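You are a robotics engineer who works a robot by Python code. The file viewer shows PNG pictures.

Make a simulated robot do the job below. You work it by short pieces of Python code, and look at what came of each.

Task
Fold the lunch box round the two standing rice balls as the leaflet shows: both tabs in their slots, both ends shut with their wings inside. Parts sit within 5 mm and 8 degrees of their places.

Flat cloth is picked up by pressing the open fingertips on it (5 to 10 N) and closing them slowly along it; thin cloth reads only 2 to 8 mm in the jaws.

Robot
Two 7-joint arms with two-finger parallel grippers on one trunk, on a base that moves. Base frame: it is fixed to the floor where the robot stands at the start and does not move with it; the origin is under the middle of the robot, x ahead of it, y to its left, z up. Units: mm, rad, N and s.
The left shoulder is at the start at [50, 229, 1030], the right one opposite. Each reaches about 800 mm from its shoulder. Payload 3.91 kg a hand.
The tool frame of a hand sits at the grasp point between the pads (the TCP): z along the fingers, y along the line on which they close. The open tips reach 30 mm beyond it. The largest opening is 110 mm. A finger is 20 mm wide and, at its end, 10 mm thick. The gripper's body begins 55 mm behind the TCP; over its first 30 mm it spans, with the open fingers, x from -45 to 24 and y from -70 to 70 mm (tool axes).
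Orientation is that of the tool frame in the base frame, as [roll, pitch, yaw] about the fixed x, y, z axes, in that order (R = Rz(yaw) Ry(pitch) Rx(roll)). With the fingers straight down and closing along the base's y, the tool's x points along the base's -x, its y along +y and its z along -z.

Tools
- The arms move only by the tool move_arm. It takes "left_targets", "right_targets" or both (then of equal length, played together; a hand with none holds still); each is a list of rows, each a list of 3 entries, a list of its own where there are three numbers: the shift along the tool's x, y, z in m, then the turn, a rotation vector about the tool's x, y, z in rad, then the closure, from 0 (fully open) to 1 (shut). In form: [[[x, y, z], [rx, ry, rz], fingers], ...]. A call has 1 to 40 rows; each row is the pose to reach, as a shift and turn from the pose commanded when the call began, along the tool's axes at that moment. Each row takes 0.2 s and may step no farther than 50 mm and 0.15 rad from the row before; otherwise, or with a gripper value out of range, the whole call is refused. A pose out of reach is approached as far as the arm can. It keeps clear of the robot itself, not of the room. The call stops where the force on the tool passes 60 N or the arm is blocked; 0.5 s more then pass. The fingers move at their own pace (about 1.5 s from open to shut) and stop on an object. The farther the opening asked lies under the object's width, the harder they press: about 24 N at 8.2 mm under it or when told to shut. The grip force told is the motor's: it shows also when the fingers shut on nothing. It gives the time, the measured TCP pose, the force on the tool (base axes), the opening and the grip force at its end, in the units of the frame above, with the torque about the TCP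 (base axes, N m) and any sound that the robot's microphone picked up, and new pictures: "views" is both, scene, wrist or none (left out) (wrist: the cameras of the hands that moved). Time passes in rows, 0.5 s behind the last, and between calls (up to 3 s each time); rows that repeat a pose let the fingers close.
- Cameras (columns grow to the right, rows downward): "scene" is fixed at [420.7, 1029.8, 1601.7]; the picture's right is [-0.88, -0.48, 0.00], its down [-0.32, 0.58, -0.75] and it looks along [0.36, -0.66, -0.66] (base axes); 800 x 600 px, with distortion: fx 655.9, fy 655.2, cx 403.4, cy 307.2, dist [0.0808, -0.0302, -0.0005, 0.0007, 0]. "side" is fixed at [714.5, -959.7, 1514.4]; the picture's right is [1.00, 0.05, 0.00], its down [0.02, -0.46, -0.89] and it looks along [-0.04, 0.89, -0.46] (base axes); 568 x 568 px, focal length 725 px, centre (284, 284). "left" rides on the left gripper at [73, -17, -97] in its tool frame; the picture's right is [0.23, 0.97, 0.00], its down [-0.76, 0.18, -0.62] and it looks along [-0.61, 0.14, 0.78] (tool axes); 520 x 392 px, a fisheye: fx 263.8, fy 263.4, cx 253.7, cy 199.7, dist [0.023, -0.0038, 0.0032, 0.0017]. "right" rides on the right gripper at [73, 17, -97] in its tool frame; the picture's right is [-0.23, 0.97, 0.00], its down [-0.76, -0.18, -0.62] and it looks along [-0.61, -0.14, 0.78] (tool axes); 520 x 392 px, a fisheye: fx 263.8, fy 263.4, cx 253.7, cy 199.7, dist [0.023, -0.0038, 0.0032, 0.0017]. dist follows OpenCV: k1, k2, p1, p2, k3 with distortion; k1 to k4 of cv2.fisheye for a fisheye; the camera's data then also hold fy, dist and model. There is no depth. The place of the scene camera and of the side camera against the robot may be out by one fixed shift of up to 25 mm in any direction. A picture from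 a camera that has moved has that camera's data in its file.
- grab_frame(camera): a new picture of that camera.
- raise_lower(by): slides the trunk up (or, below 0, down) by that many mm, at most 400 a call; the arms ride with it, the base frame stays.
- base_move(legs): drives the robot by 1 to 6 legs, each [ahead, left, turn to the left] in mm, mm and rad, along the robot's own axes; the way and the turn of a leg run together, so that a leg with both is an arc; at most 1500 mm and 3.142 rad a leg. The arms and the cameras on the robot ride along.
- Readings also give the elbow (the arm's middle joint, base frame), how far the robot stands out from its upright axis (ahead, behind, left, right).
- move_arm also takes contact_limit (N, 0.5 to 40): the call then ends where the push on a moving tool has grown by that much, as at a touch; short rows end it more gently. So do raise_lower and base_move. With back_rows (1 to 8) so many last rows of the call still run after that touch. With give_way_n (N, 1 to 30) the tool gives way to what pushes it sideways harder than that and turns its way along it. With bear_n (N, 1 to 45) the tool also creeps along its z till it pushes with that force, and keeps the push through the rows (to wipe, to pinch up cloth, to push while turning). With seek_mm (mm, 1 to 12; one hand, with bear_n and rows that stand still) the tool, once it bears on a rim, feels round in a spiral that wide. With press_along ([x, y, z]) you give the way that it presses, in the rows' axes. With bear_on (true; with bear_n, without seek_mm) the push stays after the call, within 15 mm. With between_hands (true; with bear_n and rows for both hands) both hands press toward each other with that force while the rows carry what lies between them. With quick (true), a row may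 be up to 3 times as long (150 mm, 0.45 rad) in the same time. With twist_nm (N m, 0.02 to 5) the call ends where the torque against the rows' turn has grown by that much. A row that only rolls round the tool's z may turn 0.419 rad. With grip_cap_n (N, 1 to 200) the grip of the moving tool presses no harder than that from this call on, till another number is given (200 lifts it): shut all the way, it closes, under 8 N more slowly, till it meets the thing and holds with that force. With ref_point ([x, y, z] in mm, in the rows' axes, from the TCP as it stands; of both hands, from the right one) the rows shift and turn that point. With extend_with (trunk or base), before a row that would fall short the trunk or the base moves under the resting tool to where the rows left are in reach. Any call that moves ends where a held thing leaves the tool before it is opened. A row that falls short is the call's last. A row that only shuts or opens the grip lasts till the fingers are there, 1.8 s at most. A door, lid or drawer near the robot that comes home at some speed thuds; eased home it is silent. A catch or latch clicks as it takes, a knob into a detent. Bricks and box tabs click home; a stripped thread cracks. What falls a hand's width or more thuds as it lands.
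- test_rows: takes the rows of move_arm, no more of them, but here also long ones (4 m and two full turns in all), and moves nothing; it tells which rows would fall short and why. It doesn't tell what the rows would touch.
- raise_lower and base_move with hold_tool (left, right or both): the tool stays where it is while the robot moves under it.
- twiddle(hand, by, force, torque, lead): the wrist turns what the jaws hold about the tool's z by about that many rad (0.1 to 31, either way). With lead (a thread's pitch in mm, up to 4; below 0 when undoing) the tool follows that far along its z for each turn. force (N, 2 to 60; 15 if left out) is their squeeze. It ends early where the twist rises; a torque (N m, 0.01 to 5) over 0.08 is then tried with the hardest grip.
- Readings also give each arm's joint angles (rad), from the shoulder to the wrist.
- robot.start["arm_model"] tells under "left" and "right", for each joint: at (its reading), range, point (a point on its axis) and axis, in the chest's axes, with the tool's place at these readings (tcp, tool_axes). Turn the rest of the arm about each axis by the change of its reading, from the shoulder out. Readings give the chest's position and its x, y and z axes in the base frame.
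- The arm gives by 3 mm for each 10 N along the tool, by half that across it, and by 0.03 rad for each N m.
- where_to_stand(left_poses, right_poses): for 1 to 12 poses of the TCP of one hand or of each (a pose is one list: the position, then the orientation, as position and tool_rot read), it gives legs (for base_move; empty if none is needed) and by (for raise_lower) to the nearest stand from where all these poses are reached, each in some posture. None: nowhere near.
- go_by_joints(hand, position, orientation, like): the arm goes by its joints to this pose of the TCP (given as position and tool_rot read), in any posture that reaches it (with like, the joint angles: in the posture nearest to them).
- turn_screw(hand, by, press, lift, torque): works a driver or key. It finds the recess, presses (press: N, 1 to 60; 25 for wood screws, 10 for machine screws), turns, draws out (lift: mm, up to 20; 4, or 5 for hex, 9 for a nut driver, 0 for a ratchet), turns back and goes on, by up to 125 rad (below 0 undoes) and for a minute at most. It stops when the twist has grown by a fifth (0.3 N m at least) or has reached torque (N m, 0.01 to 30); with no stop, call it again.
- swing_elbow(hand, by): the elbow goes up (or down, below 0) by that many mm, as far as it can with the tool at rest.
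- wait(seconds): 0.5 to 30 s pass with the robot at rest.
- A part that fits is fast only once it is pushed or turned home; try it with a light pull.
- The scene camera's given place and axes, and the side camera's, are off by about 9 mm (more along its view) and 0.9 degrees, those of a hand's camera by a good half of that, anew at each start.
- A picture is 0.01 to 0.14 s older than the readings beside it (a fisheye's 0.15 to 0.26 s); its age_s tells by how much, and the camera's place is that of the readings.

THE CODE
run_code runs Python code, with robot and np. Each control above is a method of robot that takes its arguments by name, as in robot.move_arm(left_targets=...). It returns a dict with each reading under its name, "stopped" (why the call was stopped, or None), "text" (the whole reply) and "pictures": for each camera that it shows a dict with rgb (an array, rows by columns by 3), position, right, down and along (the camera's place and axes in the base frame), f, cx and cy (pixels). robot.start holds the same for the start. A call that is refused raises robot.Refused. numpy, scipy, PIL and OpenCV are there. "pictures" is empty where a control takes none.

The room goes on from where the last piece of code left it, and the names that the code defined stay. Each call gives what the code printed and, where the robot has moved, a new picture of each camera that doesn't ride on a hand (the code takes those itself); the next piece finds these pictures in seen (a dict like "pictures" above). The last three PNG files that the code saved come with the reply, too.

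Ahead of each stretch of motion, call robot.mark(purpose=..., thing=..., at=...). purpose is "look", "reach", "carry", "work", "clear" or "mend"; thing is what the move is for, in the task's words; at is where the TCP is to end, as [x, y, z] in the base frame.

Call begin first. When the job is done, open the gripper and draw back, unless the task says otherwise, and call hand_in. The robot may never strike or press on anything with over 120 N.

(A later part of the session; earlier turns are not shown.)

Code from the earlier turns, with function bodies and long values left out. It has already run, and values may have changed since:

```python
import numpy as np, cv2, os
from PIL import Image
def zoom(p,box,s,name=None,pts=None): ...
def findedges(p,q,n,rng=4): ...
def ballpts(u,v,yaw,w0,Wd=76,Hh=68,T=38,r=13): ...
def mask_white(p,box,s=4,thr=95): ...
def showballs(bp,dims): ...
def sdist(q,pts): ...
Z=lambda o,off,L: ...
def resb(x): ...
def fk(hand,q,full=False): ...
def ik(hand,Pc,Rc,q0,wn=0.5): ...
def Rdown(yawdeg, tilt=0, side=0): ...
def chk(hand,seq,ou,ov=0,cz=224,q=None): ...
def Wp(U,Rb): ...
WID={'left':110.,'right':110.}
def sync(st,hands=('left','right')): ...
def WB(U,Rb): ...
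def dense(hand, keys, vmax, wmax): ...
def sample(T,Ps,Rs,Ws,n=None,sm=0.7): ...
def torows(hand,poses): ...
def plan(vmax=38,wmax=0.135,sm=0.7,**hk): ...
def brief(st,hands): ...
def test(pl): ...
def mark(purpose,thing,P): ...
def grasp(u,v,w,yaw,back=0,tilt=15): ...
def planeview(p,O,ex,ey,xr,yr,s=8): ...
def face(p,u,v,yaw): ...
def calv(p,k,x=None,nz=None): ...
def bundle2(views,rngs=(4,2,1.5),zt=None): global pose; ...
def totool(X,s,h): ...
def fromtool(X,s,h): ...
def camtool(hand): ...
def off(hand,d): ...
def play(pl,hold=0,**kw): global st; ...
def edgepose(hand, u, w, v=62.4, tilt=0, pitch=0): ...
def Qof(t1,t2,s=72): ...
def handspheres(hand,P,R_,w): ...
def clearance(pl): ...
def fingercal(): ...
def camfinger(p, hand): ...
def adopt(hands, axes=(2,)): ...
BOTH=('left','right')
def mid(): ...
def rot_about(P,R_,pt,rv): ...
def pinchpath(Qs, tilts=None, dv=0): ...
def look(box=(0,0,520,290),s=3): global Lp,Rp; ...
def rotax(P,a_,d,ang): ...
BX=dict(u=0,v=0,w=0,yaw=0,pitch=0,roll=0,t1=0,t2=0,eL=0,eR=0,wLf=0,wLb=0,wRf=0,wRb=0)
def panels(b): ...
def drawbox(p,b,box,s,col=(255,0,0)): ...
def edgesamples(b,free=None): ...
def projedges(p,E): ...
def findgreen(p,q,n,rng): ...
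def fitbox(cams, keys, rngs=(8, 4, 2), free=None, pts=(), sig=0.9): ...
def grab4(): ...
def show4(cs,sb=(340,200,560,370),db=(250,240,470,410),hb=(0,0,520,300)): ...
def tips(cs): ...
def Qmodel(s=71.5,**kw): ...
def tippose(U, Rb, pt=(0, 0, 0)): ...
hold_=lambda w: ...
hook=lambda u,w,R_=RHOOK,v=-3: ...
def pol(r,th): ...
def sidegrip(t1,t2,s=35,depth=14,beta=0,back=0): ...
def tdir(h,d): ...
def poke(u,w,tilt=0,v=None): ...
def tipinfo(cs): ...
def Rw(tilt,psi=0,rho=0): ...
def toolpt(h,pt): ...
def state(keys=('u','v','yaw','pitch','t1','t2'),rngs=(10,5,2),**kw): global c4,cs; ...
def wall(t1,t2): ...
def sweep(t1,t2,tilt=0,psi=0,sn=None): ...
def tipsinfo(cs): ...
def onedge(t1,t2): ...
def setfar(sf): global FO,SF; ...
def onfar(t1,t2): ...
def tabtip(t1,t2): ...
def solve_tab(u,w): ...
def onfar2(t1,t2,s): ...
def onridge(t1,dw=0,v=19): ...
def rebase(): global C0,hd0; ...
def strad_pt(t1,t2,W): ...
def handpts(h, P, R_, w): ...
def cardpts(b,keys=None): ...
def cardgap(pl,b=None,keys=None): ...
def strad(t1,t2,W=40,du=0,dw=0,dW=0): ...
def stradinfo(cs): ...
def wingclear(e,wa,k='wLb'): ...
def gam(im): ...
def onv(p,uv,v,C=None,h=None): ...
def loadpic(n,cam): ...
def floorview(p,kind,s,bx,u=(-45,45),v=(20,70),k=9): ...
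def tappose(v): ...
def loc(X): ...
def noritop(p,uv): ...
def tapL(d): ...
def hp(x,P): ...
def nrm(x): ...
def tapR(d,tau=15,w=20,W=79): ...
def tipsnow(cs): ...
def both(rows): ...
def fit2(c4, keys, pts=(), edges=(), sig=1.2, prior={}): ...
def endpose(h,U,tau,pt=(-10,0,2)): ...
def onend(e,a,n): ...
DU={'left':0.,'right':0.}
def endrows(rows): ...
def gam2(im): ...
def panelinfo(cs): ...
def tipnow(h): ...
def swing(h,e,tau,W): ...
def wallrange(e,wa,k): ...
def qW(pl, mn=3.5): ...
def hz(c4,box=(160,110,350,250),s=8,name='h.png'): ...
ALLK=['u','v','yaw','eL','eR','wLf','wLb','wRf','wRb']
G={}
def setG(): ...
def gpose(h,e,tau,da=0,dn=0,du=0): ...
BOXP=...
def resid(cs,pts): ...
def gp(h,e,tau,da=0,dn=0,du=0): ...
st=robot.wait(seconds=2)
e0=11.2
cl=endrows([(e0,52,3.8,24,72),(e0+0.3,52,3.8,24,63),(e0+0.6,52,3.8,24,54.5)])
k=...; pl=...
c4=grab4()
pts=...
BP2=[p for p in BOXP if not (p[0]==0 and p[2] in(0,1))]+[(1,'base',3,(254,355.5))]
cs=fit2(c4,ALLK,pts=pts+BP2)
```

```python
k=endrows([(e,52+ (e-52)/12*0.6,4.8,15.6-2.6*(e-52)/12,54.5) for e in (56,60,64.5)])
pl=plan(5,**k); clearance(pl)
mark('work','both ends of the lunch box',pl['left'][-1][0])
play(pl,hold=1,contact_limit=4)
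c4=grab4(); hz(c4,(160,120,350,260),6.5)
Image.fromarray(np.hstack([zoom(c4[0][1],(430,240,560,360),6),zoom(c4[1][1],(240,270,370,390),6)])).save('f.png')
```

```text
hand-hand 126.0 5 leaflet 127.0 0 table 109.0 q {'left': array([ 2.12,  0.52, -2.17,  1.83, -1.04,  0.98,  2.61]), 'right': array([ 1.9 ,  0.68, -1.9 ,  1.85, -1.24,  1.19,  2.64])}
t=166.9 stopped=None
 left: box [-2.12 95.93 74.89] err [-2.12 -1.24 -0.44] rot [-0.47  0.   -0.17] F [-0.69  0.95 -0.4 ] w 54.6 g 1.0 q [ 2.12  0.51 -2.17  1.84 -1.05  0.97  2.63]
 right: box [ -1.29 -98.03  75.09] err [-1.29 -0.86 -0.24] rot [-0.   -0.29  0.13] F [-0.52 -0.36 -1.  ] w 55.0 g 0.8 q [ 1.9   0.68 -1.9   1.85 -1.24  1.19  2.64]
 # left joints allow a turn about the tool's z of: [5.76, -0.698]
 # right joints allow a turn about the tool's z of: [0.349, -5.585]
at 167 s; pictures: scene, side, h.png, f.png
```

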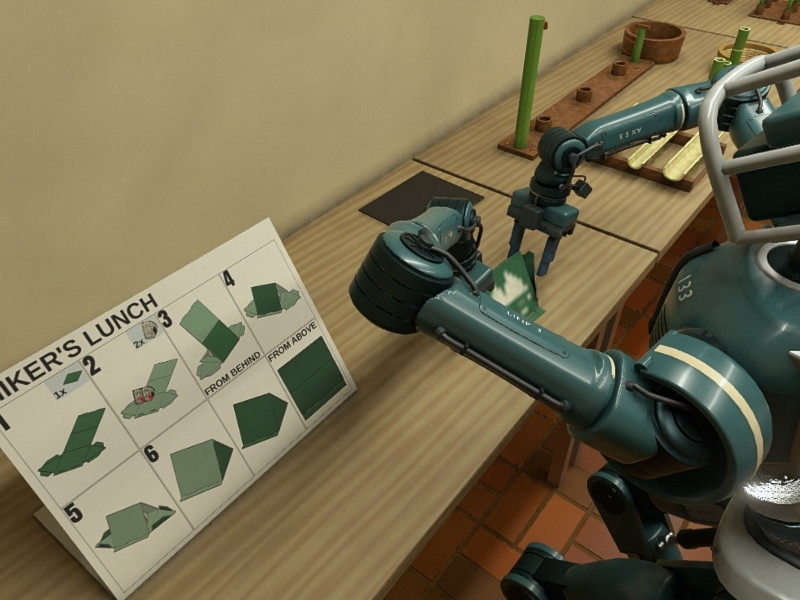

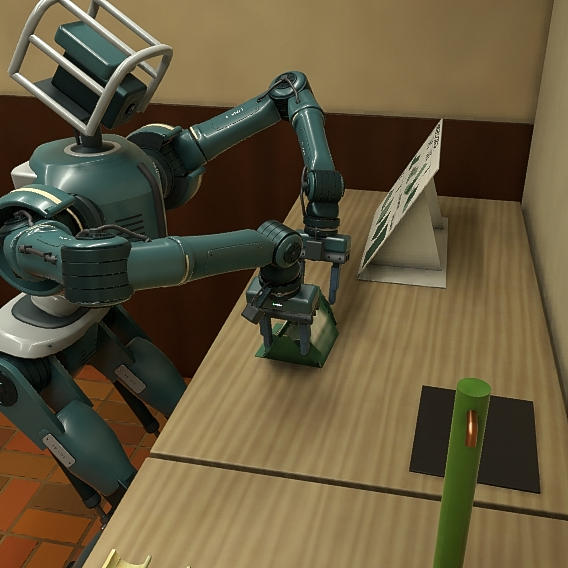

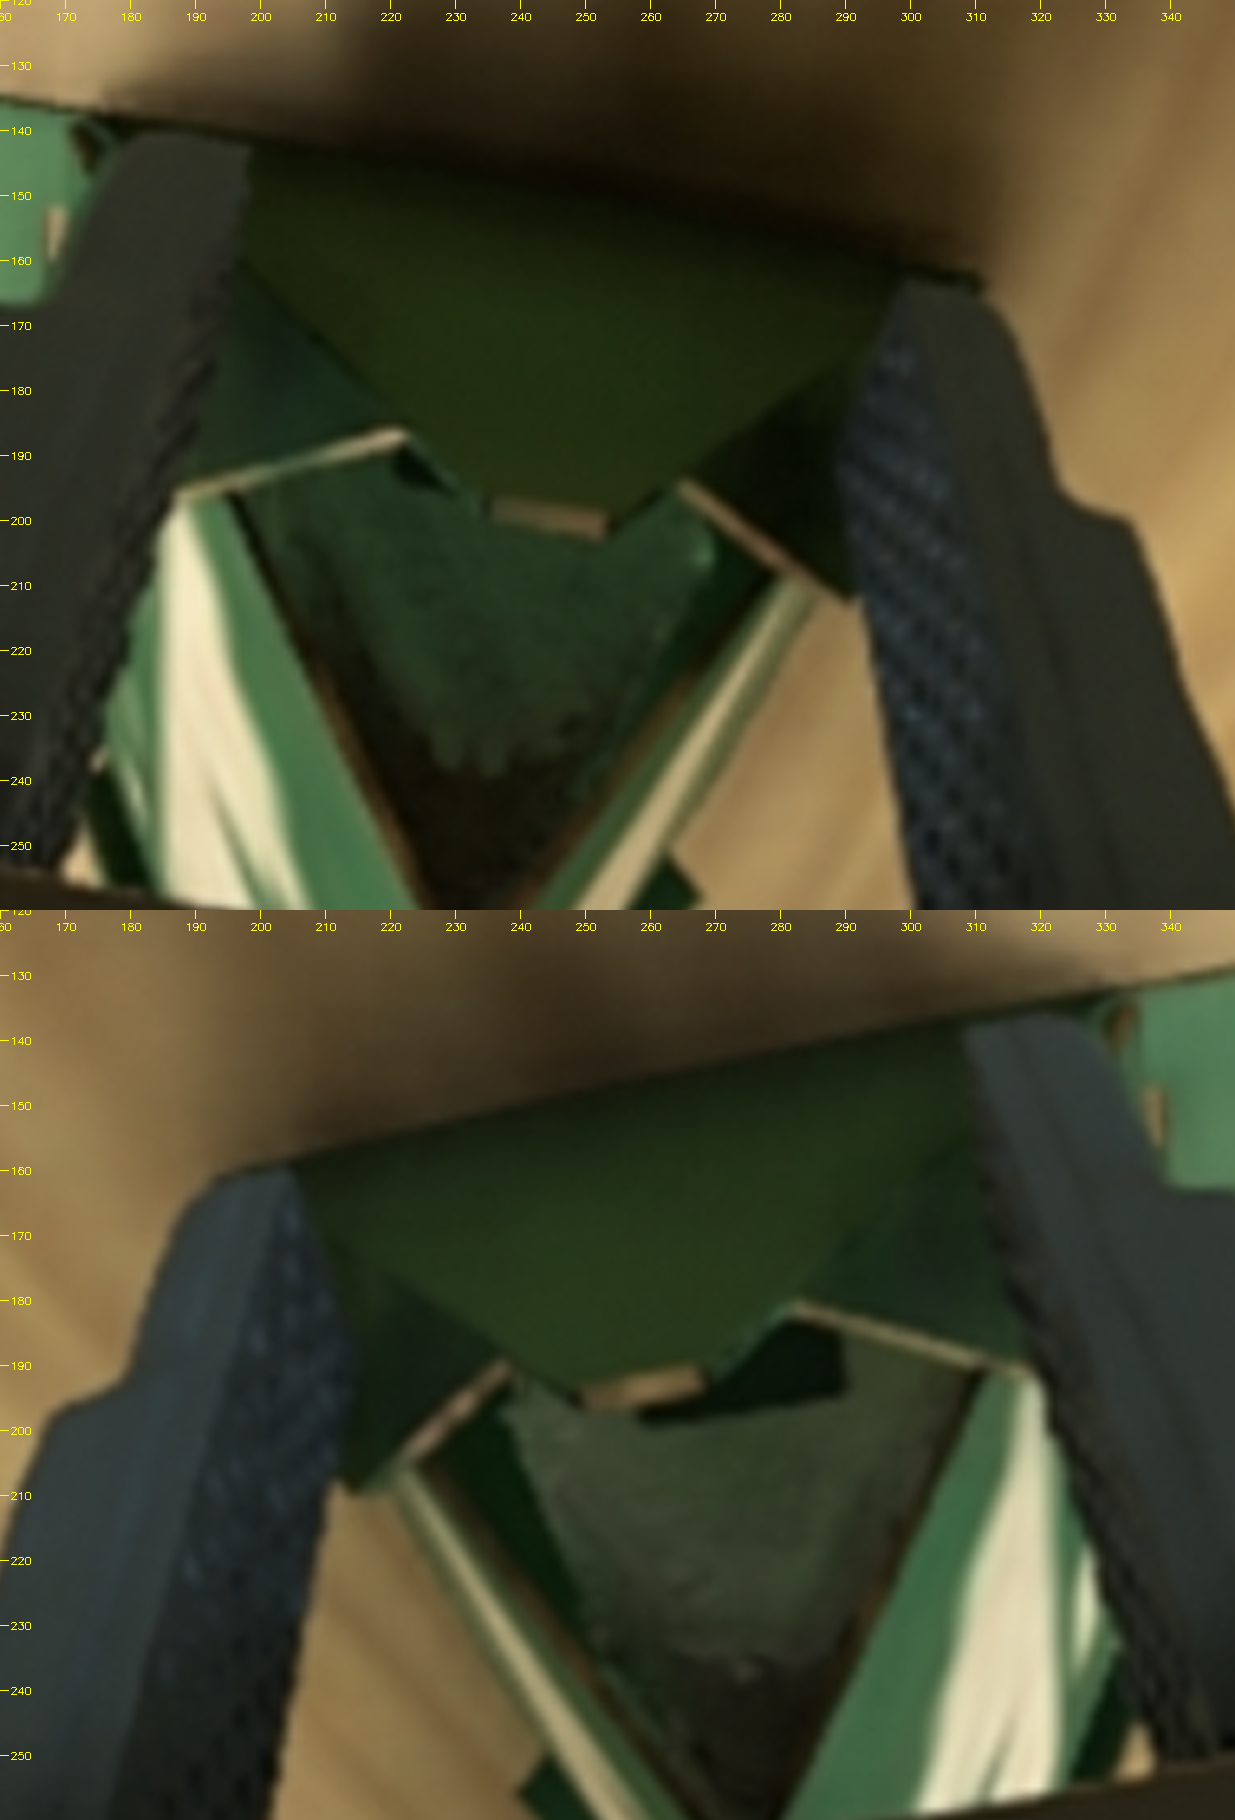

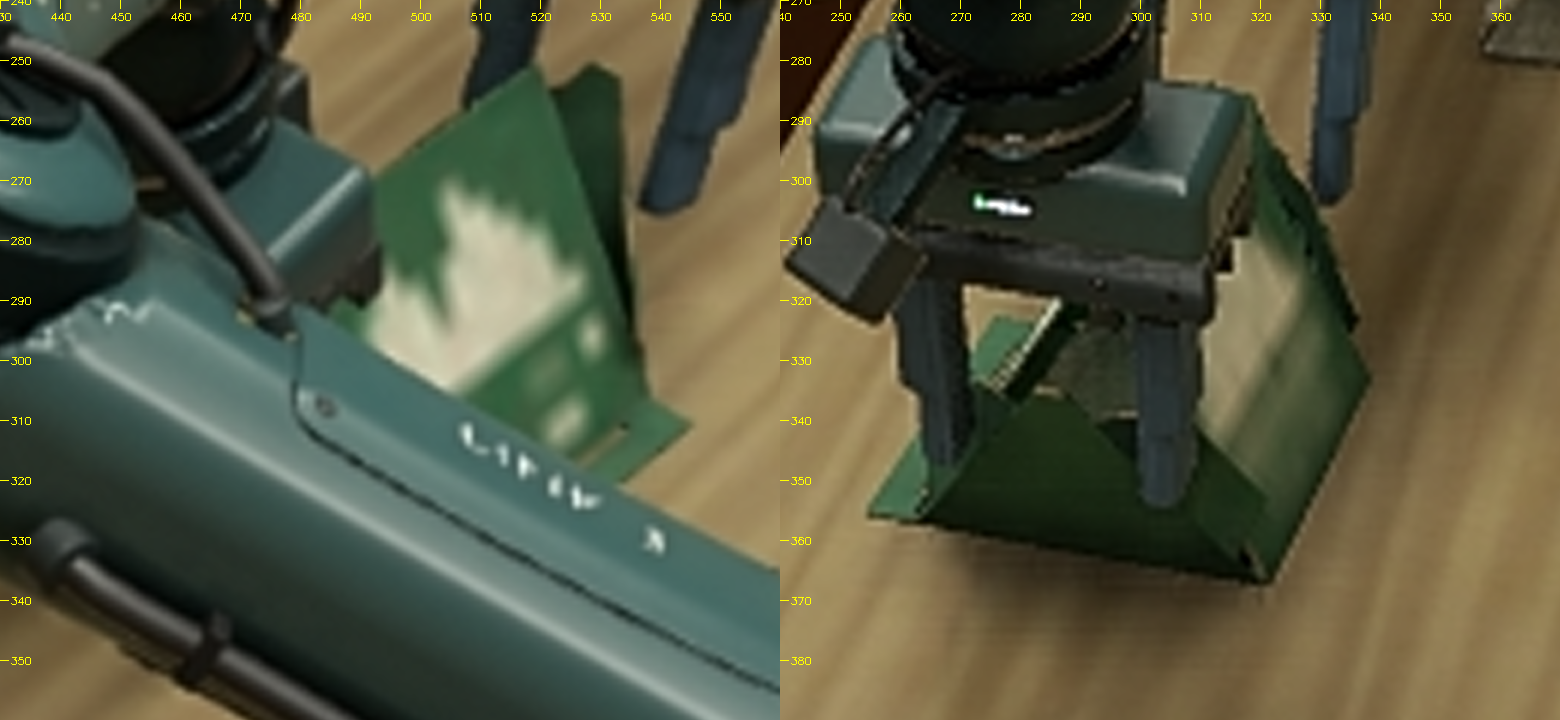

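```python
BX.update(eL=64,eR=64)
pts=[(2,'endL',3,(234,198)),(2,'endL',4,(255,201)),(2,'wLf',3,(222.5,186.8)),(2,'wLf',2,(187,196.3)),(2,'wLb',3,(264.8,194.5)),(2,'wLb',2,(282.5,209)),
(3,'endR',4,(248,195)),(3,'endR',3,(269.8,191.3)),(3,'wRb',3,(238.3,190)),(3,'wRb',2,(221,204.5)),(3,'wRf',3,(282,181)),(3,'wRf',2,(318.5,191.3)),
(0,'endR',4,(529,250.3)),(0,'endR',3,(533,253)),(1,'wRb',1,(321,353.5)),(1,'endR',3,(281.3,334.8)),(1,'endR',4,(287.8,335.8)),(1,'wRb',2,(299,339))]
cs=fit2(c4,ALLK,pts=pts+BP2); panelinfo(cs)
k=endrows([(55,52.3,4.8,16,54.5),(45,52,4.8,20,54.5),(37,52,5.5,23,54.5),(33,51,10,24,80),(30,45,20,25,102)])
pl=qW(plan(8,**k)); print([round(float(x[2]),1) for x in pl['left']]); clearance(pl)
mark('reach','the four wings of the lunch box',pl['left'][-1][0])
play(pl,hold=1)
c4=grab4(); hz(c4,(140,110,380,260),5.5)
Image.fromarray(np.hstack([zoom(c4[0][1],(430,240,560,360),6),zoom(c4[1][1],(240,270,370,390),6)])).save('f.png')
```

```text
rms 1.2 {'u': (0.4, 0.4), 'v': (-0.1, 0.6), 'yaw': (0.2, 0.3), 'eL': (65.9, 0.7), 'eR': (64.4, 0.4), 'wLf': (63.6, 1.6), 'wLb': (69.8, 1.4), 'wRf': (63.6, 1.7), 'wRb': (69.9, 1.3)} [ 0.35  1.88 -1.03  1.61  0.53 -1.32]
left cam [ 0.14 80.76 51.85] a 54.1 n 4.1
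left read [-1.95 79.61 49.88] a 51.9 n 4.3
left cmd [-0.1  80.84 50.32] a 52.8 n 3.4
right cam [  0.05 -80.7   51.42] a 53.6 n 5.4
right read [ -1.94 -81.33  50.16] a 52.7 n 4.3
right cmd [ -0.67 -80.61  50.32] a 52.6 n 5.0
[54.5, 54.5, 54.5, 54.5, 54.5, 66.4, 80.9, 95.3, 102.0, 102.0]
hand-hand 131.0 0 leaflet 103.0 6 table 95.0 q {'left': array([ 2.03,  0.7 , -2.15,  1.89, -1.02,  0.86,  2.47]), 'right': array([ 1.81,  0.84, -1.86,  1.88, -1.19,  1.06,  2.48])}
t=169.3 stopped=None
 left: box [ -0.74 112.64  61.19] err [-0.74 -0.47 -0.35] rot [-0.53  0.08  0.05] F [ 0.07  0.85 -0.3 ] w 102.2 g 0.0 q [ 2.04  0.69 -2.17  1.89 -1.02  0.84  2.47]
 right: box [  -1.03 -113.23   60.69] err [-1.03 -0.12 -0.85] rot [0.02 0.08 0.13] F [-0.22  0.77 -0.2 ] w 101.5 g 0.1 q [ 1.83  0.84 -1.9   1.89 -1.18  1.04  2.48]
 # left joints allow a turn about the tool's z of: [5.585, -0.873]
 # right joints allow a turn about the tool's z of: [0.524, -5.585]
at 169 s; pictures: scene, side, h.png, f.png
```

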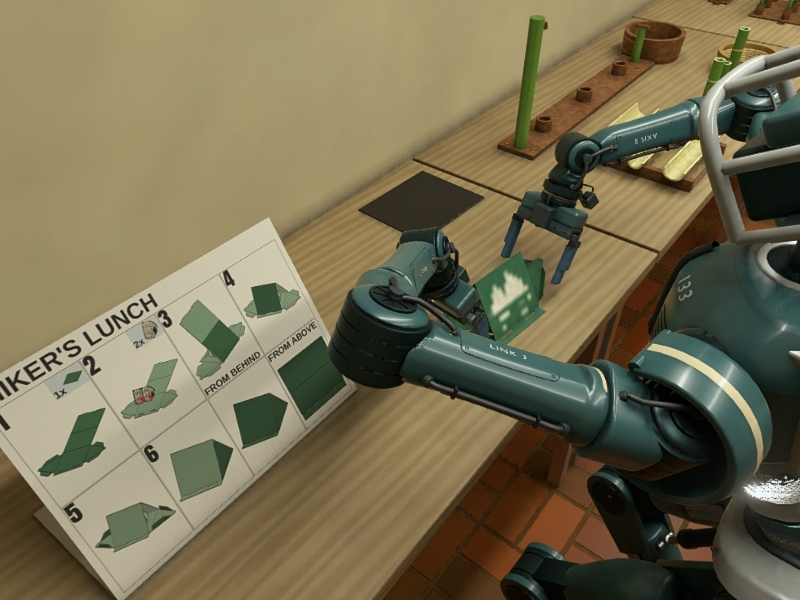

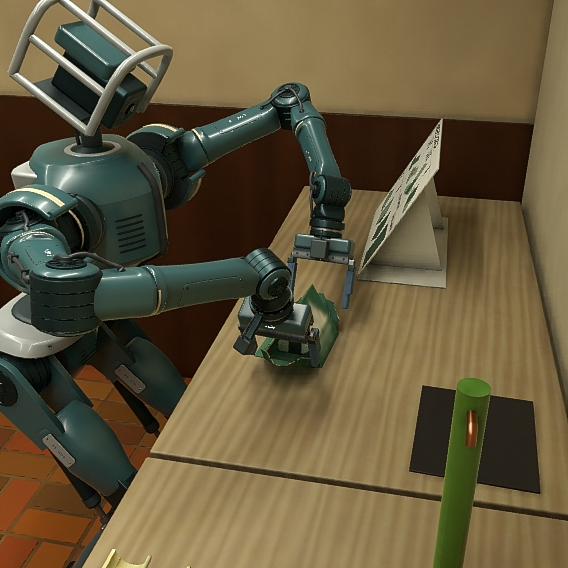

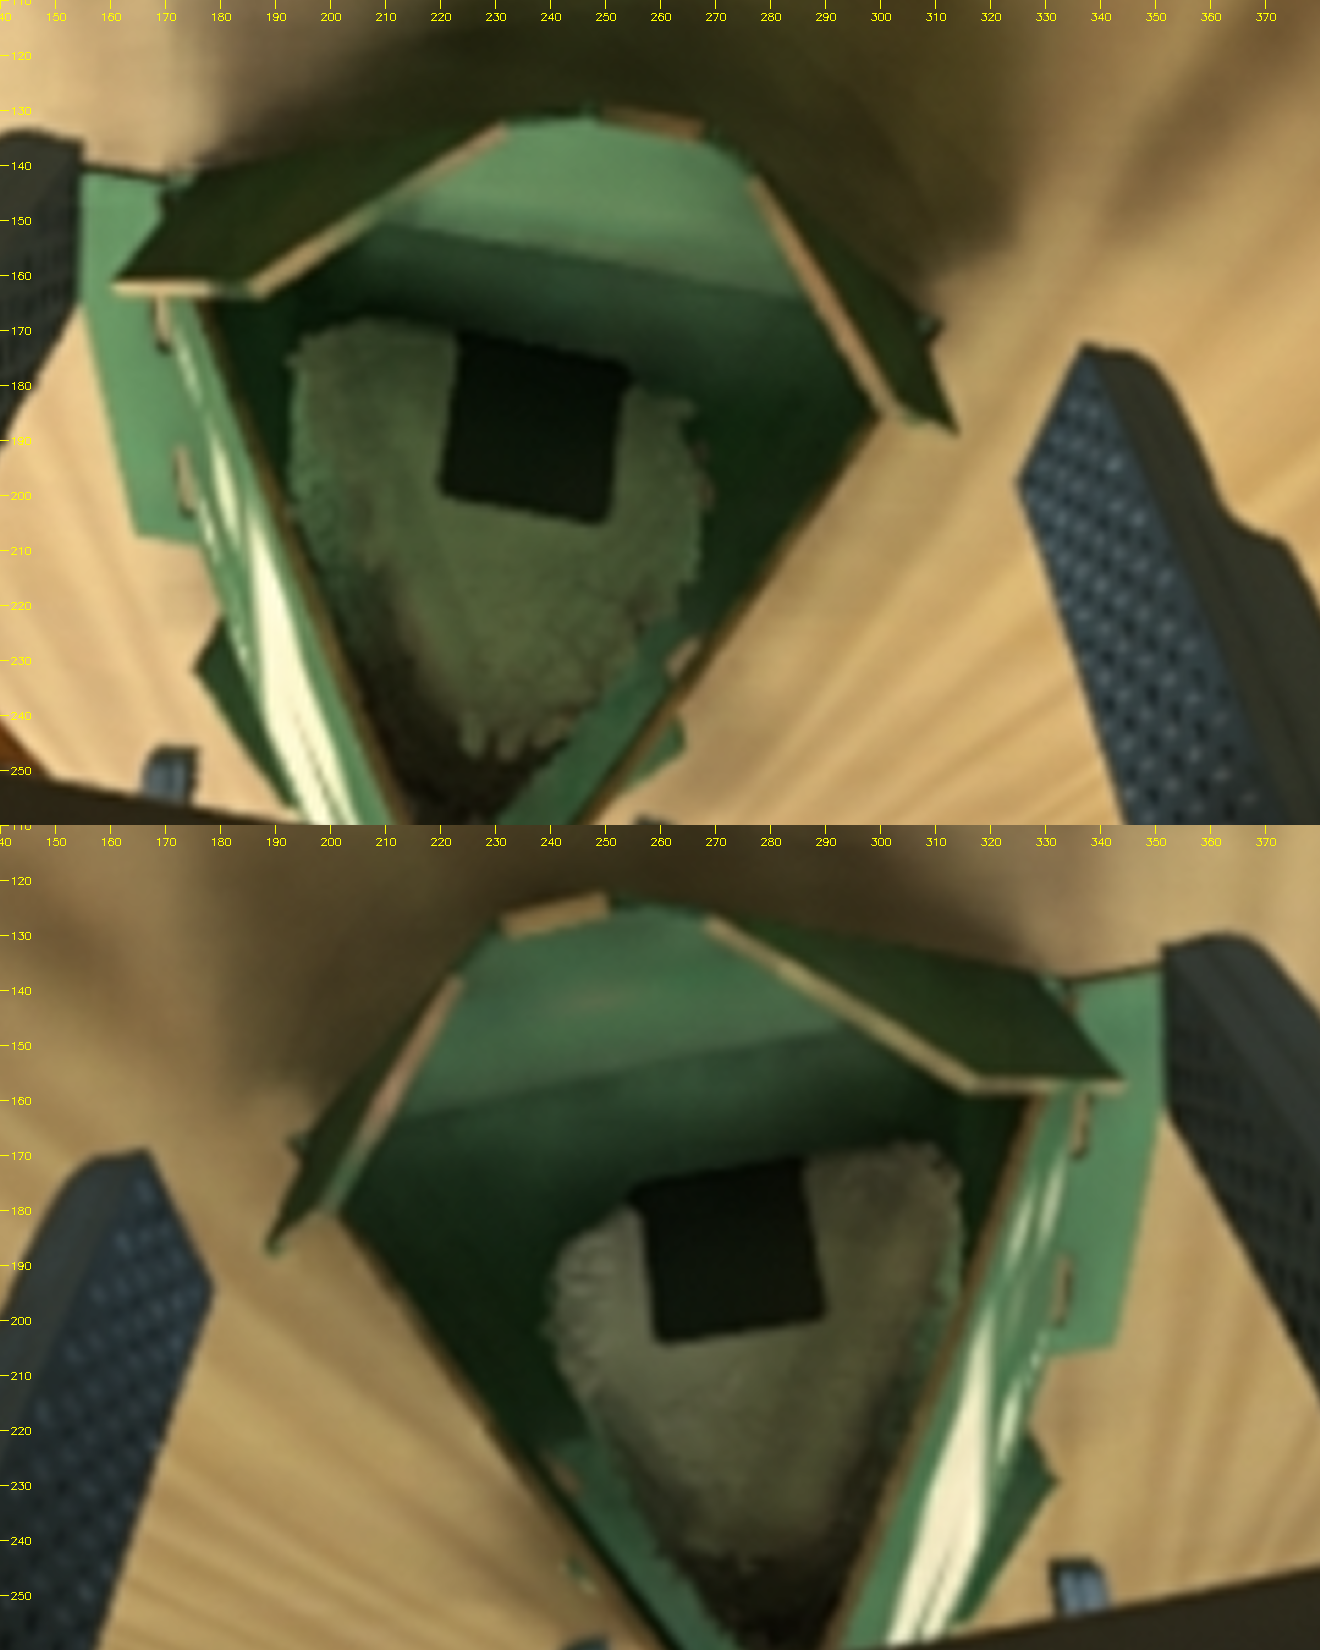

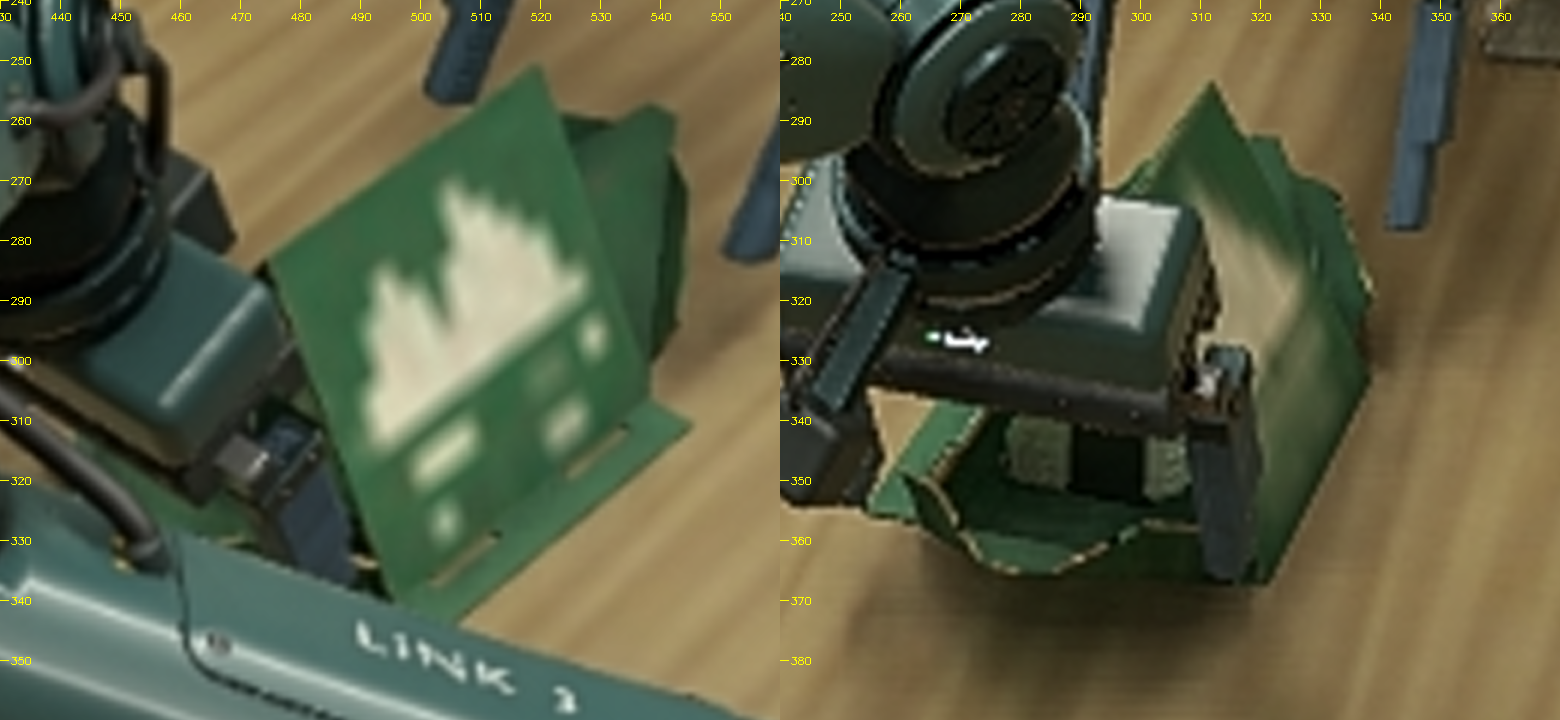

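```python
BX.update(eL=28,eR=28,wLf=58,wLb=58,wRf=58,wRb=58)
pts=[(2,'endL',3,(247.3,129.8)),(2,'endL',4,(269,134)),(2,'wLf',3,(232,133.3)),(2,'wLf',2,(187,162.7)),(2,'wLf',1,(160.5,162)),(2,'wLb',3,(276.5,142.3)),(2,'wLb',2,(301.3,184)),(2,'wLb',1,(314,188.5)),(2,'base',0,(155,140.7)),(2,'base',3,(165,207)),
(3,'endR',4,(229.7,128.7)),(3,'endR',3,(252,123.7)),(3,'wRb',3,(223.3,138)),(3,'wRb',2,(200,180)),(3,'wRb',1,(189,187.7)),(3,'wRf',3,(268.5,127.8)),(3,'wRf',2,(316,157)),(3,'wRf',1,(344.5,157)),(3,'base',0,(342.5,204.5)),
(1,'endL',3,(318.3,292.3)),(1,'endL',4,(323.5,293)),(0,'endR',4,(538.5,257)),(0,'endR',3,(542.6,259.6)),(1,'endR',3,(275.5,364.5)),(1,'endR',4,(282.3,365.4)),(1,'wLb',1,(338.7,319.3)),(1,'wRf',1,(260.7,348.7)),(1,'wRb',2,(300.3,357.3)),(0,'wLf',1,(492.7,334)),(0,'wRf',1,(543.3,293.5))]
BP3=[(0,'base',3,(545.3,311)),(0,'back',1,(474.3,283.3)),(0,'back',2,(519.6,250.7)),(1,'back',1,(312,283.8)),(1,'base',1,(338.5,333)),(1,'base',2,(321.3,367.3)),(1,'base',3,(254.3,355.8))]
cs=fit2(c4,ALLK,pts=pts+BP3); panelinfo(cs); resid(cs,pts+BP3)
for e in (28,32,36,40,44,48,52,56,60):
    print(e,[ (wa,round(float(wingclear(e,wa)),1)) for wa in (98,100,102,104,106)], 'corner v',[round(float(panels({**BX,'u':0,'v':0,'yaw':0,'eL':e,'wLb':wa})['wLb'][1,1]),1) for wa in (80,90,97,104)])
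```

```text
rms 0.61 {'u': (0.2, 0.3), 'v': (0.0, 0.4), 'yaw': (0.7, 0.1), 'eL': (28.8, 0.4), 'eR': (28.3, 0.3), 'wLf': (57.8, 1.1), 'wLb': (58.3, 1.1), 'wRf': (57.5, 1.1), 'wRb': (57.5, 1.2)} [ 0.24  2.18 -0.5  -0.35  0.87 -0.29]
left cam [ 0.22 91.77 40.99] a 45.1 n 21.1
left read [ 0.5  90.89 40.2 ] a 44.0 n 20.8
left cmd [ 0.98 91.33 40.57] a 44.5 n 20.9
right cam [ -0.68 -91.26  40.98] a 44.5 n 21.7
right read [ -2.28 -91.54  39.7 ] a 44.1 n 20.4
right cmd [ -1.29 -91.4   40.57] a 44.4 n 21.3
[(2, 'endL', 3, [-0.7, 0.6]), (2, 'endL', 4, [0.4, 1.0]), (2, 'wLf', 3, [-0.1, -0.4]), (2, 'wLf', 2, [-0.3, -0.3]), (2, 'wLf', 1, [1.4, 0.3]), (2, 'wLb', 3, [0.4, -0.5]), (2, 'wLb', 2, [0.1, -0.5]), (2, 'wLb', 1, [-0.3, 1.2]), (2, 'base', 0, [-3.9, -0.6]), (2, 'base', 3, [0.8, 0.2]), (3, 'endR', 4, [-0.2, 0.6]), (3, 'endR', 3, [0.5, 0.3]), (3, 'wRb', 3, [-0.3, -1.0]), (3, 'wRb', 2, [-0.4, 0.2]), (3, 'wRb', 1, [0.7, 0.1]), (3, 'wRf', 3, [-0.0, -0.9]), (3, 'wRf', 2, [0.5, -0.3]), (3, 'wRf', 1, [-0.8, 0.5]), (3, 'base', 0, [0.1, -0.2]), (1, 'endL', 3, [0.2, 0.2]), (1, 'endL', 4, [-0.0, 0.2]), (0, 'endR', 4, [-0.4, -0.1]), (0, 'endR', 3, [0.1, -0.4]), (1, 'endR', 3, [-0.5, -0.0]), (1, 'endR', 4, [-1.4, 0.1]), (1, 'wLb', 1, [0.4, -0.0]), (1, 'wRf', 1, [-0.2, -0.2]), (1, 'wRb', 2, [1.0, 0.3]), (0, 'wLf', 1, [-0.3, 0.4]), (0, 'wRf', 1, [-0.1, 0.1]), (0, 'base', 3, [0.3, -0.2]), (0, 'back', 1, [-0.3, 1.0]), (0, 'back', 2, [0.0, 0.5]), (1, 'back', 1, [-0.4, 0.2]), (1, 'base', 1, [0.1, 0.1]), (1, 'base', 2, [0.1, 0.3]), (1, 'base', 3, [-0.4, -0.1])]
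28 [(98, 99.0), (100, 99.0), (102, 99.0), (104, 99.0), (106, 99.0)] corner v [68.4, 66.8, 65.8, 65.0]
32 [(98, 99.0), (100, 99.0), (102, 99.0), (104, 99.0), (106, 99.0)] corner v [66.7, 65.1, 64.2, 63.4]
36 [(98, 99.0), (100, -0.4), (102, 0.3), (104, 0.9), (106, 1.6)] corner v [64.9, 63.4, 62.5, 61.8]
40 [(98, -1.0), (100, -0.4), (102, 0.3), (104, 0.9), (106, 1.6)] corner v [63.1, 61.6, 60.8, 60.2]
44 [(98, -1.0), (100, -0.3), (102, 0.4), (104, 1.0), (106, 1.7)] corner v [61.3, 59.9, 59.1, 58.6]
48 [(98, -0.8), (100, -0.2), (102, 0.5), (104, 1.2), (106, 1.9)] corner v [59.5, 58.2, 57.5, 57.0]
52 [(98, -0.6), (100, 0.0), (102, 0.7), (104, 1.4), (106, 2.1)] corner v [57.7, 56.5, 55.9, 55.5]
56 [(98, -0.4), (100, 0.3), (102, 1.0), (104, 1.6), (106, 2.2)] corner v [56.0, 54.8, 54.3, 54.0]
60 [(98, -0.1), (100, 0.6), (102, 1.3), (104, 1.9), (106, 2.2)] corner v [54.3, 53.2, 52.7, 52.5]
at 169 s; pictures: none, as the robot has not moved
```

```python
BX['yaw']=0.6; rebase()
def wingrow(e,phi,d,ah,tau,t=1.45):
    o=d*np.cos(np.radians(phi)); return (e,ah+0.5*o,d*np.sin(np.radians(phi)),tau,2*(47.2-0.573*(ah-10.4)+0.866*o+t))
for ph in (58,70,80,90,97,104): print(np.round(wingrow(28.5,ph,18,27.5,26),1))
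r58=wingrow(28.5,58,18,27.5,26)
k=endrows([(*r58[:4],102)])
pl=plan(7,**k); cardgap(pl)
rows=[wingrow(28.5,ph,18,27.5,26) for ph in (58,69,80)]
Ws=[102,98,rows[0][4],rows[1][4],rows[2][4]]
seq=[(*rows[0][:4],98),(*rows[1][:4],rows[0][4]),(*rows[2][:4],rows[1][4]),(28.45,*rows[2][1:4],rows[2][4]),(28.4,*rows[2][1:4],rows[2][4]),(28.35,*rows[2][1:4],rows[2][4])]
cl=endrows(seq)
pl={h:pl[h]+cl[h] for h in BOTH}; print([round(float(x[2]),1) for x in pl['left']]); clearance(pl)
mark('work','the four wings of the lunch box',pl['left'][-1][0])
play(pl,grip_cap_n=7)
c4=grab4(); hz(c4,(150,120,370,260),6)
Image.fromarray(np.hstack([zoom(c4[0][1],(430,240,560,360),6),zoom(c4[1][1],(240,270,370,390),6)])).save('f.png')
```

```text
C0 [694.29 172.44 802.41] hd -15.258677054775461
[28.5 32.3 15.3 26.  94.2]
[28.5 30.6 16.9 26.  88.4]
[28.5 29.1 17.7 26.  83.1]
[28.5 27.5 18.  26.  77.7]
[28.5 26.4 17.9 26.  73.9]
[28.5 25.3 17.5 26.  70.2]
left card gap [10.  8.  6.  5.  5.]
right card gap [9. 7. 5. 5. 4.]
[102.0, 102.0, 102.0, 102.0, 102.0, 98.0, 94.2, 88.9, 83.1, 83.1, 83.1]
hand-hand 162.0 7 leaflet 106.0 4 table 82.0 q {'left': array([ 2.02,  0.67, -2.17,  1.89, -1.03,  0.8 ,  2.49]), 'right': array([ 1.8 ,  0.8 , -1.9 ,  1.87, -1.18,  1.  ,  2.47])}
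t=173.4 stopped=None
 left: box [ -2.78 100.27  49.39] err [-2.78 -1.43 -1.34] rot [-0.35  0.1   0.28] F [ 0.23 -0.46 -0.1 ] w 83.1 g 0.1 q [ 2.02  0.66 -2.17  1.89 -1.04  0.79  2.5 ]
 right: box [  -1.12 -101.1    51.29] err [-1.12  0.6   0.56] rot [ 0.06 -0.36 -0.06] F [ 0.04 -0.92  0.2 ] w 83.4 g 0.0 q [ 1.8   0.81 -1.89  1.87 -1.18  1.    2.47]
 # left joints allow a turn about the tool's z of: [5.585, -0.873]
 # right joints allow a turn about the tool's z of: [0.524, -5.585]
at 173 s; pictures: scene, side, h.png, f.png
```

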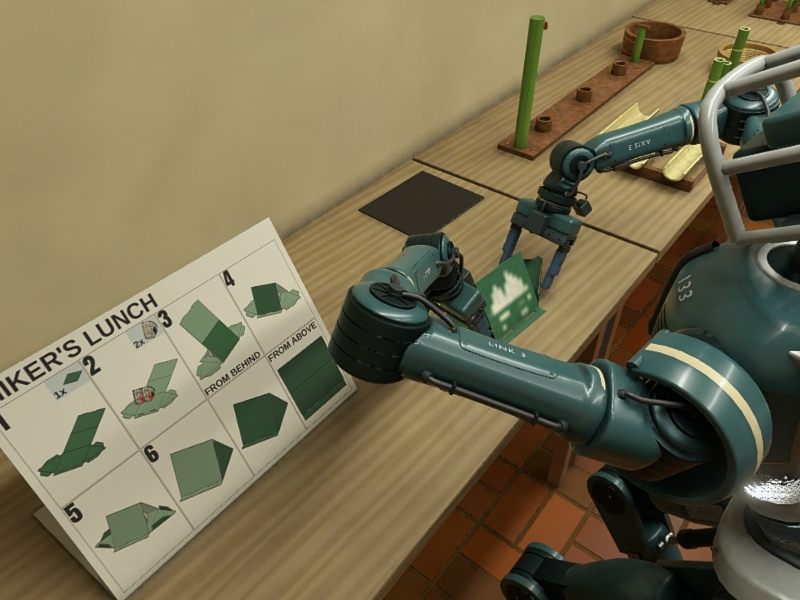

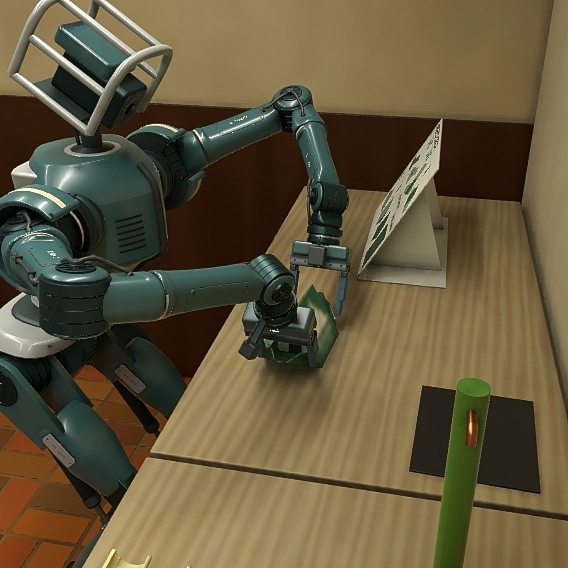

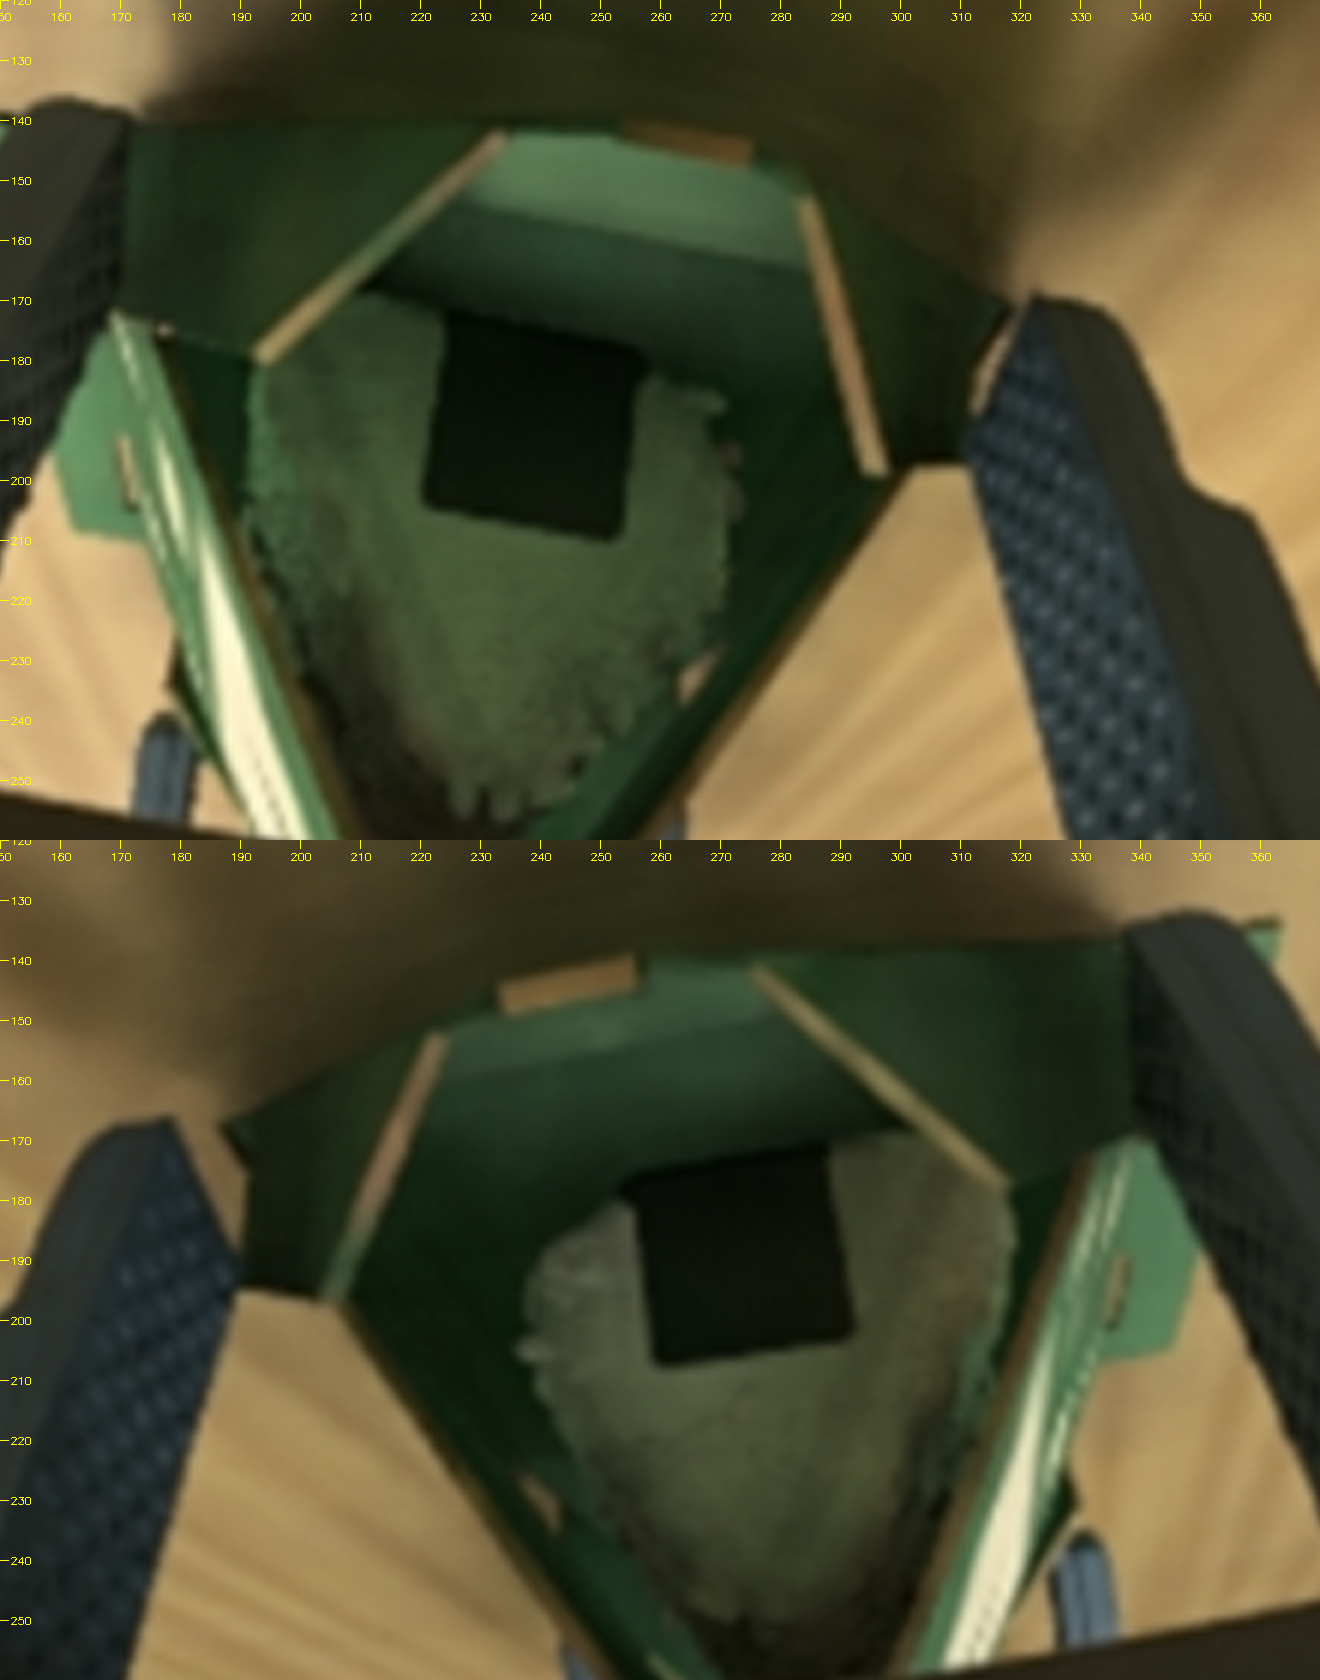

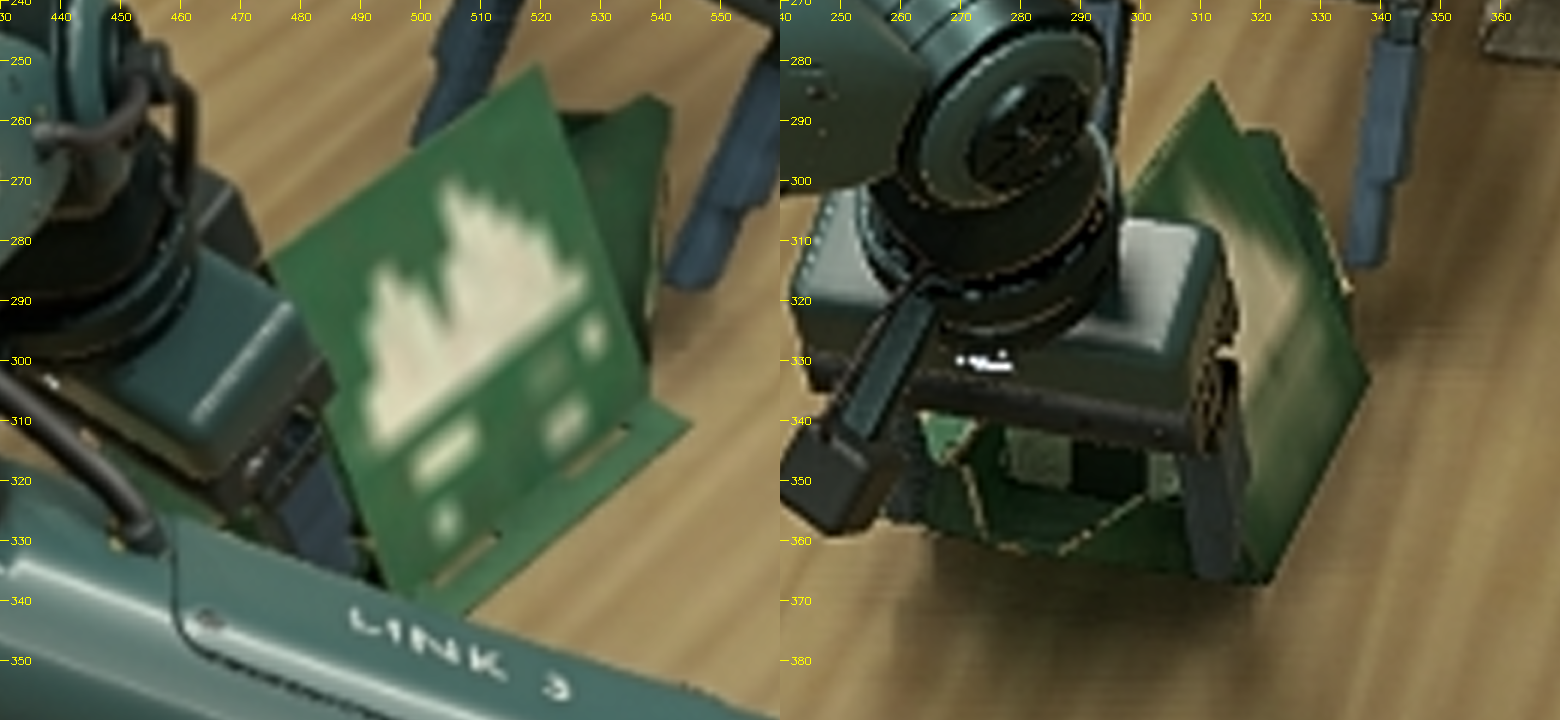

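```python
BX.update(eL=31,eR=31,wLf=80,wLb=80,wRf=80,wRb=80)
pts=[(2,'endL',3,(251.5,141)),(2,'endL',4,(277,145.8)),(2,'wLf',3,(234,142.8)),(2,'wLf',2,(193,180)),(2,'wLb',3,(284,152.8)),(2,'wLb',2,(295.7,199)),(2,'base',3,(162,208.3)),
(3,'endR',4,(231.3,147.3)),(3,'endR',3,(257.8,141.8)),(3,'wRb',3,(223.3,152.7)),(3,'wRb',2,(205.3,196.5)),(3,'wRf',3,(275.7,141.3)),(3,'wRf',2,(318,177.7)),(3,'base',0,(345.3,205)),(3,'base',3,(363.3,133.7)),
(1,'endL',3,(317.3,291.3)),(1,'endL',4,(322.8,292)),(0,'endR',4,(537.8,255.5)),(0,'endR',3,(541.8,258.3)),(1,'endR',3,(276.3,361.2)),(1,'endR',4,(283,362.2)),(1,'wLb',1,(335.3,319.3)),(1,'wRb',2,(300.5,352.7))]
BP3=[(0,'base',3,(545.3,311)),(0,'back',2,(519.6,250.7)),(1,'back',1,(312,283.8)),(1,'base',1,(338.5,333)),(1,'base',2,(321.3,367.3))]
cs=fit2(c4,ALLK,pts=pts+BP3); panelinfo(cs); resid(cs,pts+BP3)
```

```text
rms 0.46 {'u': (-0.1, 0.3), 'v': (0.5, 0.5), 'yaw': (0.2, 0.1), 'eL': (31.0, 0.5), 'eR': (32.6, 0.4), 'wLf': (77.4, 1.2), 'wLb': (80.5, 1.0), 'wRf': (74.7, 1.0), 'wRb': (70.6, 1.0)} [-0.54 -0.94 -0.66 -0.02  0.72 -1.11]
left cam [-0.45 79.26 30.04] a 29.5 n 16.4
left read [-2.24 77.66 28.77] a 27.5 n 16.2
left cmd [ 0.4  79.04 30.15] a 29.4 n 16.7
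right cam [  1.27 -79.    30.52] a 30.0 n 16.1
right read [ -1.37 -79.33  30.85] a 30.5 n 16.2
right cmd [ -0.28 -80.07  30.15] a 30.7 n 15.2
[(2, 'endL', 3, [-0.8, 0.5]), (2, 'endL', 4, [0.2, 1.2]), (2, 'wLf', 3, [-0.6, -1.0]), (2, 'wLf', 2, [0.1, -0.2]), (2, 'wLb', 3, [1.0, -0.5]), (2, 'wLb', 2, [0.0, -0.2]), (2, 'base', 3, [0.4, 0.5]), (3, 'endR', 4, [-0.1, 0.3]), (3, 'endR', 3, [0.7, 0.0]), (3, 'wRb', 3, [-0.5, -0.8]), (3, 'wRb', 2, [0.0, 1.1]), (3, 'wRf', 3, [0.0, -0.4]), (3, 'wRf', 2, [-0.1, -0.2]), (3, 'base', 0, [-0.0, -0.1]), (3, 'base', 3, [-0.0, 1.0]), (1, 'endL', 3, [0.9, 0.2]), (1, 'endL', 4, [0.4, 0.2]), (0, 'endR', 4, [-0.6, -0.1]), (0, 'endR', 3, [0.0, -0.6]), (1, 'endR', 3, [-0.4, -0.6]), (1, 'endR', 4, [-1.3, -0.6]), (1, 'wLb', 1, [-0.1, 0.2]), (1, 'wRb', 2, [0.1, 0.7]), (0, 'base', 3, [0.2, -0.1]), (0, 'back', 2, [-0.2, 0.6]), (1, 'back', 1, [-0.5, 0.0]), (1, 'base', 1, [0.0, -0.0]), (1, 'base', 2, [0.3, 0.1])]
at 173 s; pictures: none, as the robot has not moved
```

```python
setG()
def foldseq(h,ph0,ph1,d,e0,e1,du,nst,tau0,tau1,W0):
    L=[];Ws=[]
    for f in np.linspace(0,1,nst+1)[1:]:
        c0,c1=np.cos(np.radians([ph0,ph1])); c=c0+(c1-c0)*f; do=d*(c-c0); dn=d*(np.sqrt(1-c*c)-np.sqrt(1-c0*c0))
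        L.append(gpose(h,e0+(e1-e0)*f,tau0+(tau1-tau0)*f,0.5*do,dn,du*f)); Ws.append(W0+2*0.866*do)
    P=L+[gpose(h,e1-0.05*i,tau1,0.5*do,dn,du) for i in(1,2,3)]; Ws=[W0]+Ws+[Ws[-1]]*2
    print(h,np.round(Ws,1)); return [(*p,w) for p,w in zip(P,Ws)]
pl={'left':foldseq('left',79,104,16.6,G['left']['e'],30.3,0.4,3,26,25,WID['left']),'right':foldseq('right',72.6,104,16.45,G['right']['e'],30.5,-0.6,3,26,25,WID['right'])}
mark('work','the four wings of the lunch box',pl['left'][-1][0])
play(pl)
c4=grab4(); hz(c4,(150,120,370,260),6)
Image.fromarray(np.hstack([zoom(c4[0][1],(430,240,560,360),6),zoom(c4[1][1],(240,270,370,390),6)])).save('f.png')
```

```text
{'left': {'u': np.float64(-4.084519051513384e-14), 'e': 30.9532110468199, 'a': np.float64(29.837962742174497), 'n': np.float64(16.38824215000566)}, 'right': {'u': np.float64(3.336524114351046e-14), 'e': 32.59538582365251, 'a': np.float64(30.295352983654148), 'n': np.float64(15.526431945763072)}}
left [83.1 79.  74.8 70.7 70.7 70.7]
right [83.1 78.  72.8 67.7 67.7 67.7]
t=176.3 stopped=None
 left: box [ 0.28 97.06 49.09] err [-0.12 -1.64  0.18] rot [-0.27 -0.04  0.23] F [ 0.34 -0.11  0.1 ] w 68.7 g 0.9 q [ 2.02  0.64 -2.17  1.89 -1.04  0.79  2.52]
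 right: box [ -2.39 -98.33  48.19] err [-1.79  0.13 -0.21] rot [ 0.04 -0.32 -0.11] F [-0.47 -0.54  0.9 ] w 67.3 g 0.8 q [ 1.8   0.8  -1.9   1.88 -1.2   1.    2.49]
 # left_mean force: [-0.04, 0.24, 0.18]
 # right_mean force: [0.0, -0.59, 0.49]
 # left joints allow a turn about the tool's z of: [5.585, -0.873]
 # right joints allow a turn about the tool's z of: [0.524, -5.585]
at 176 s; pictures: scene, side, h.png, f.png
```

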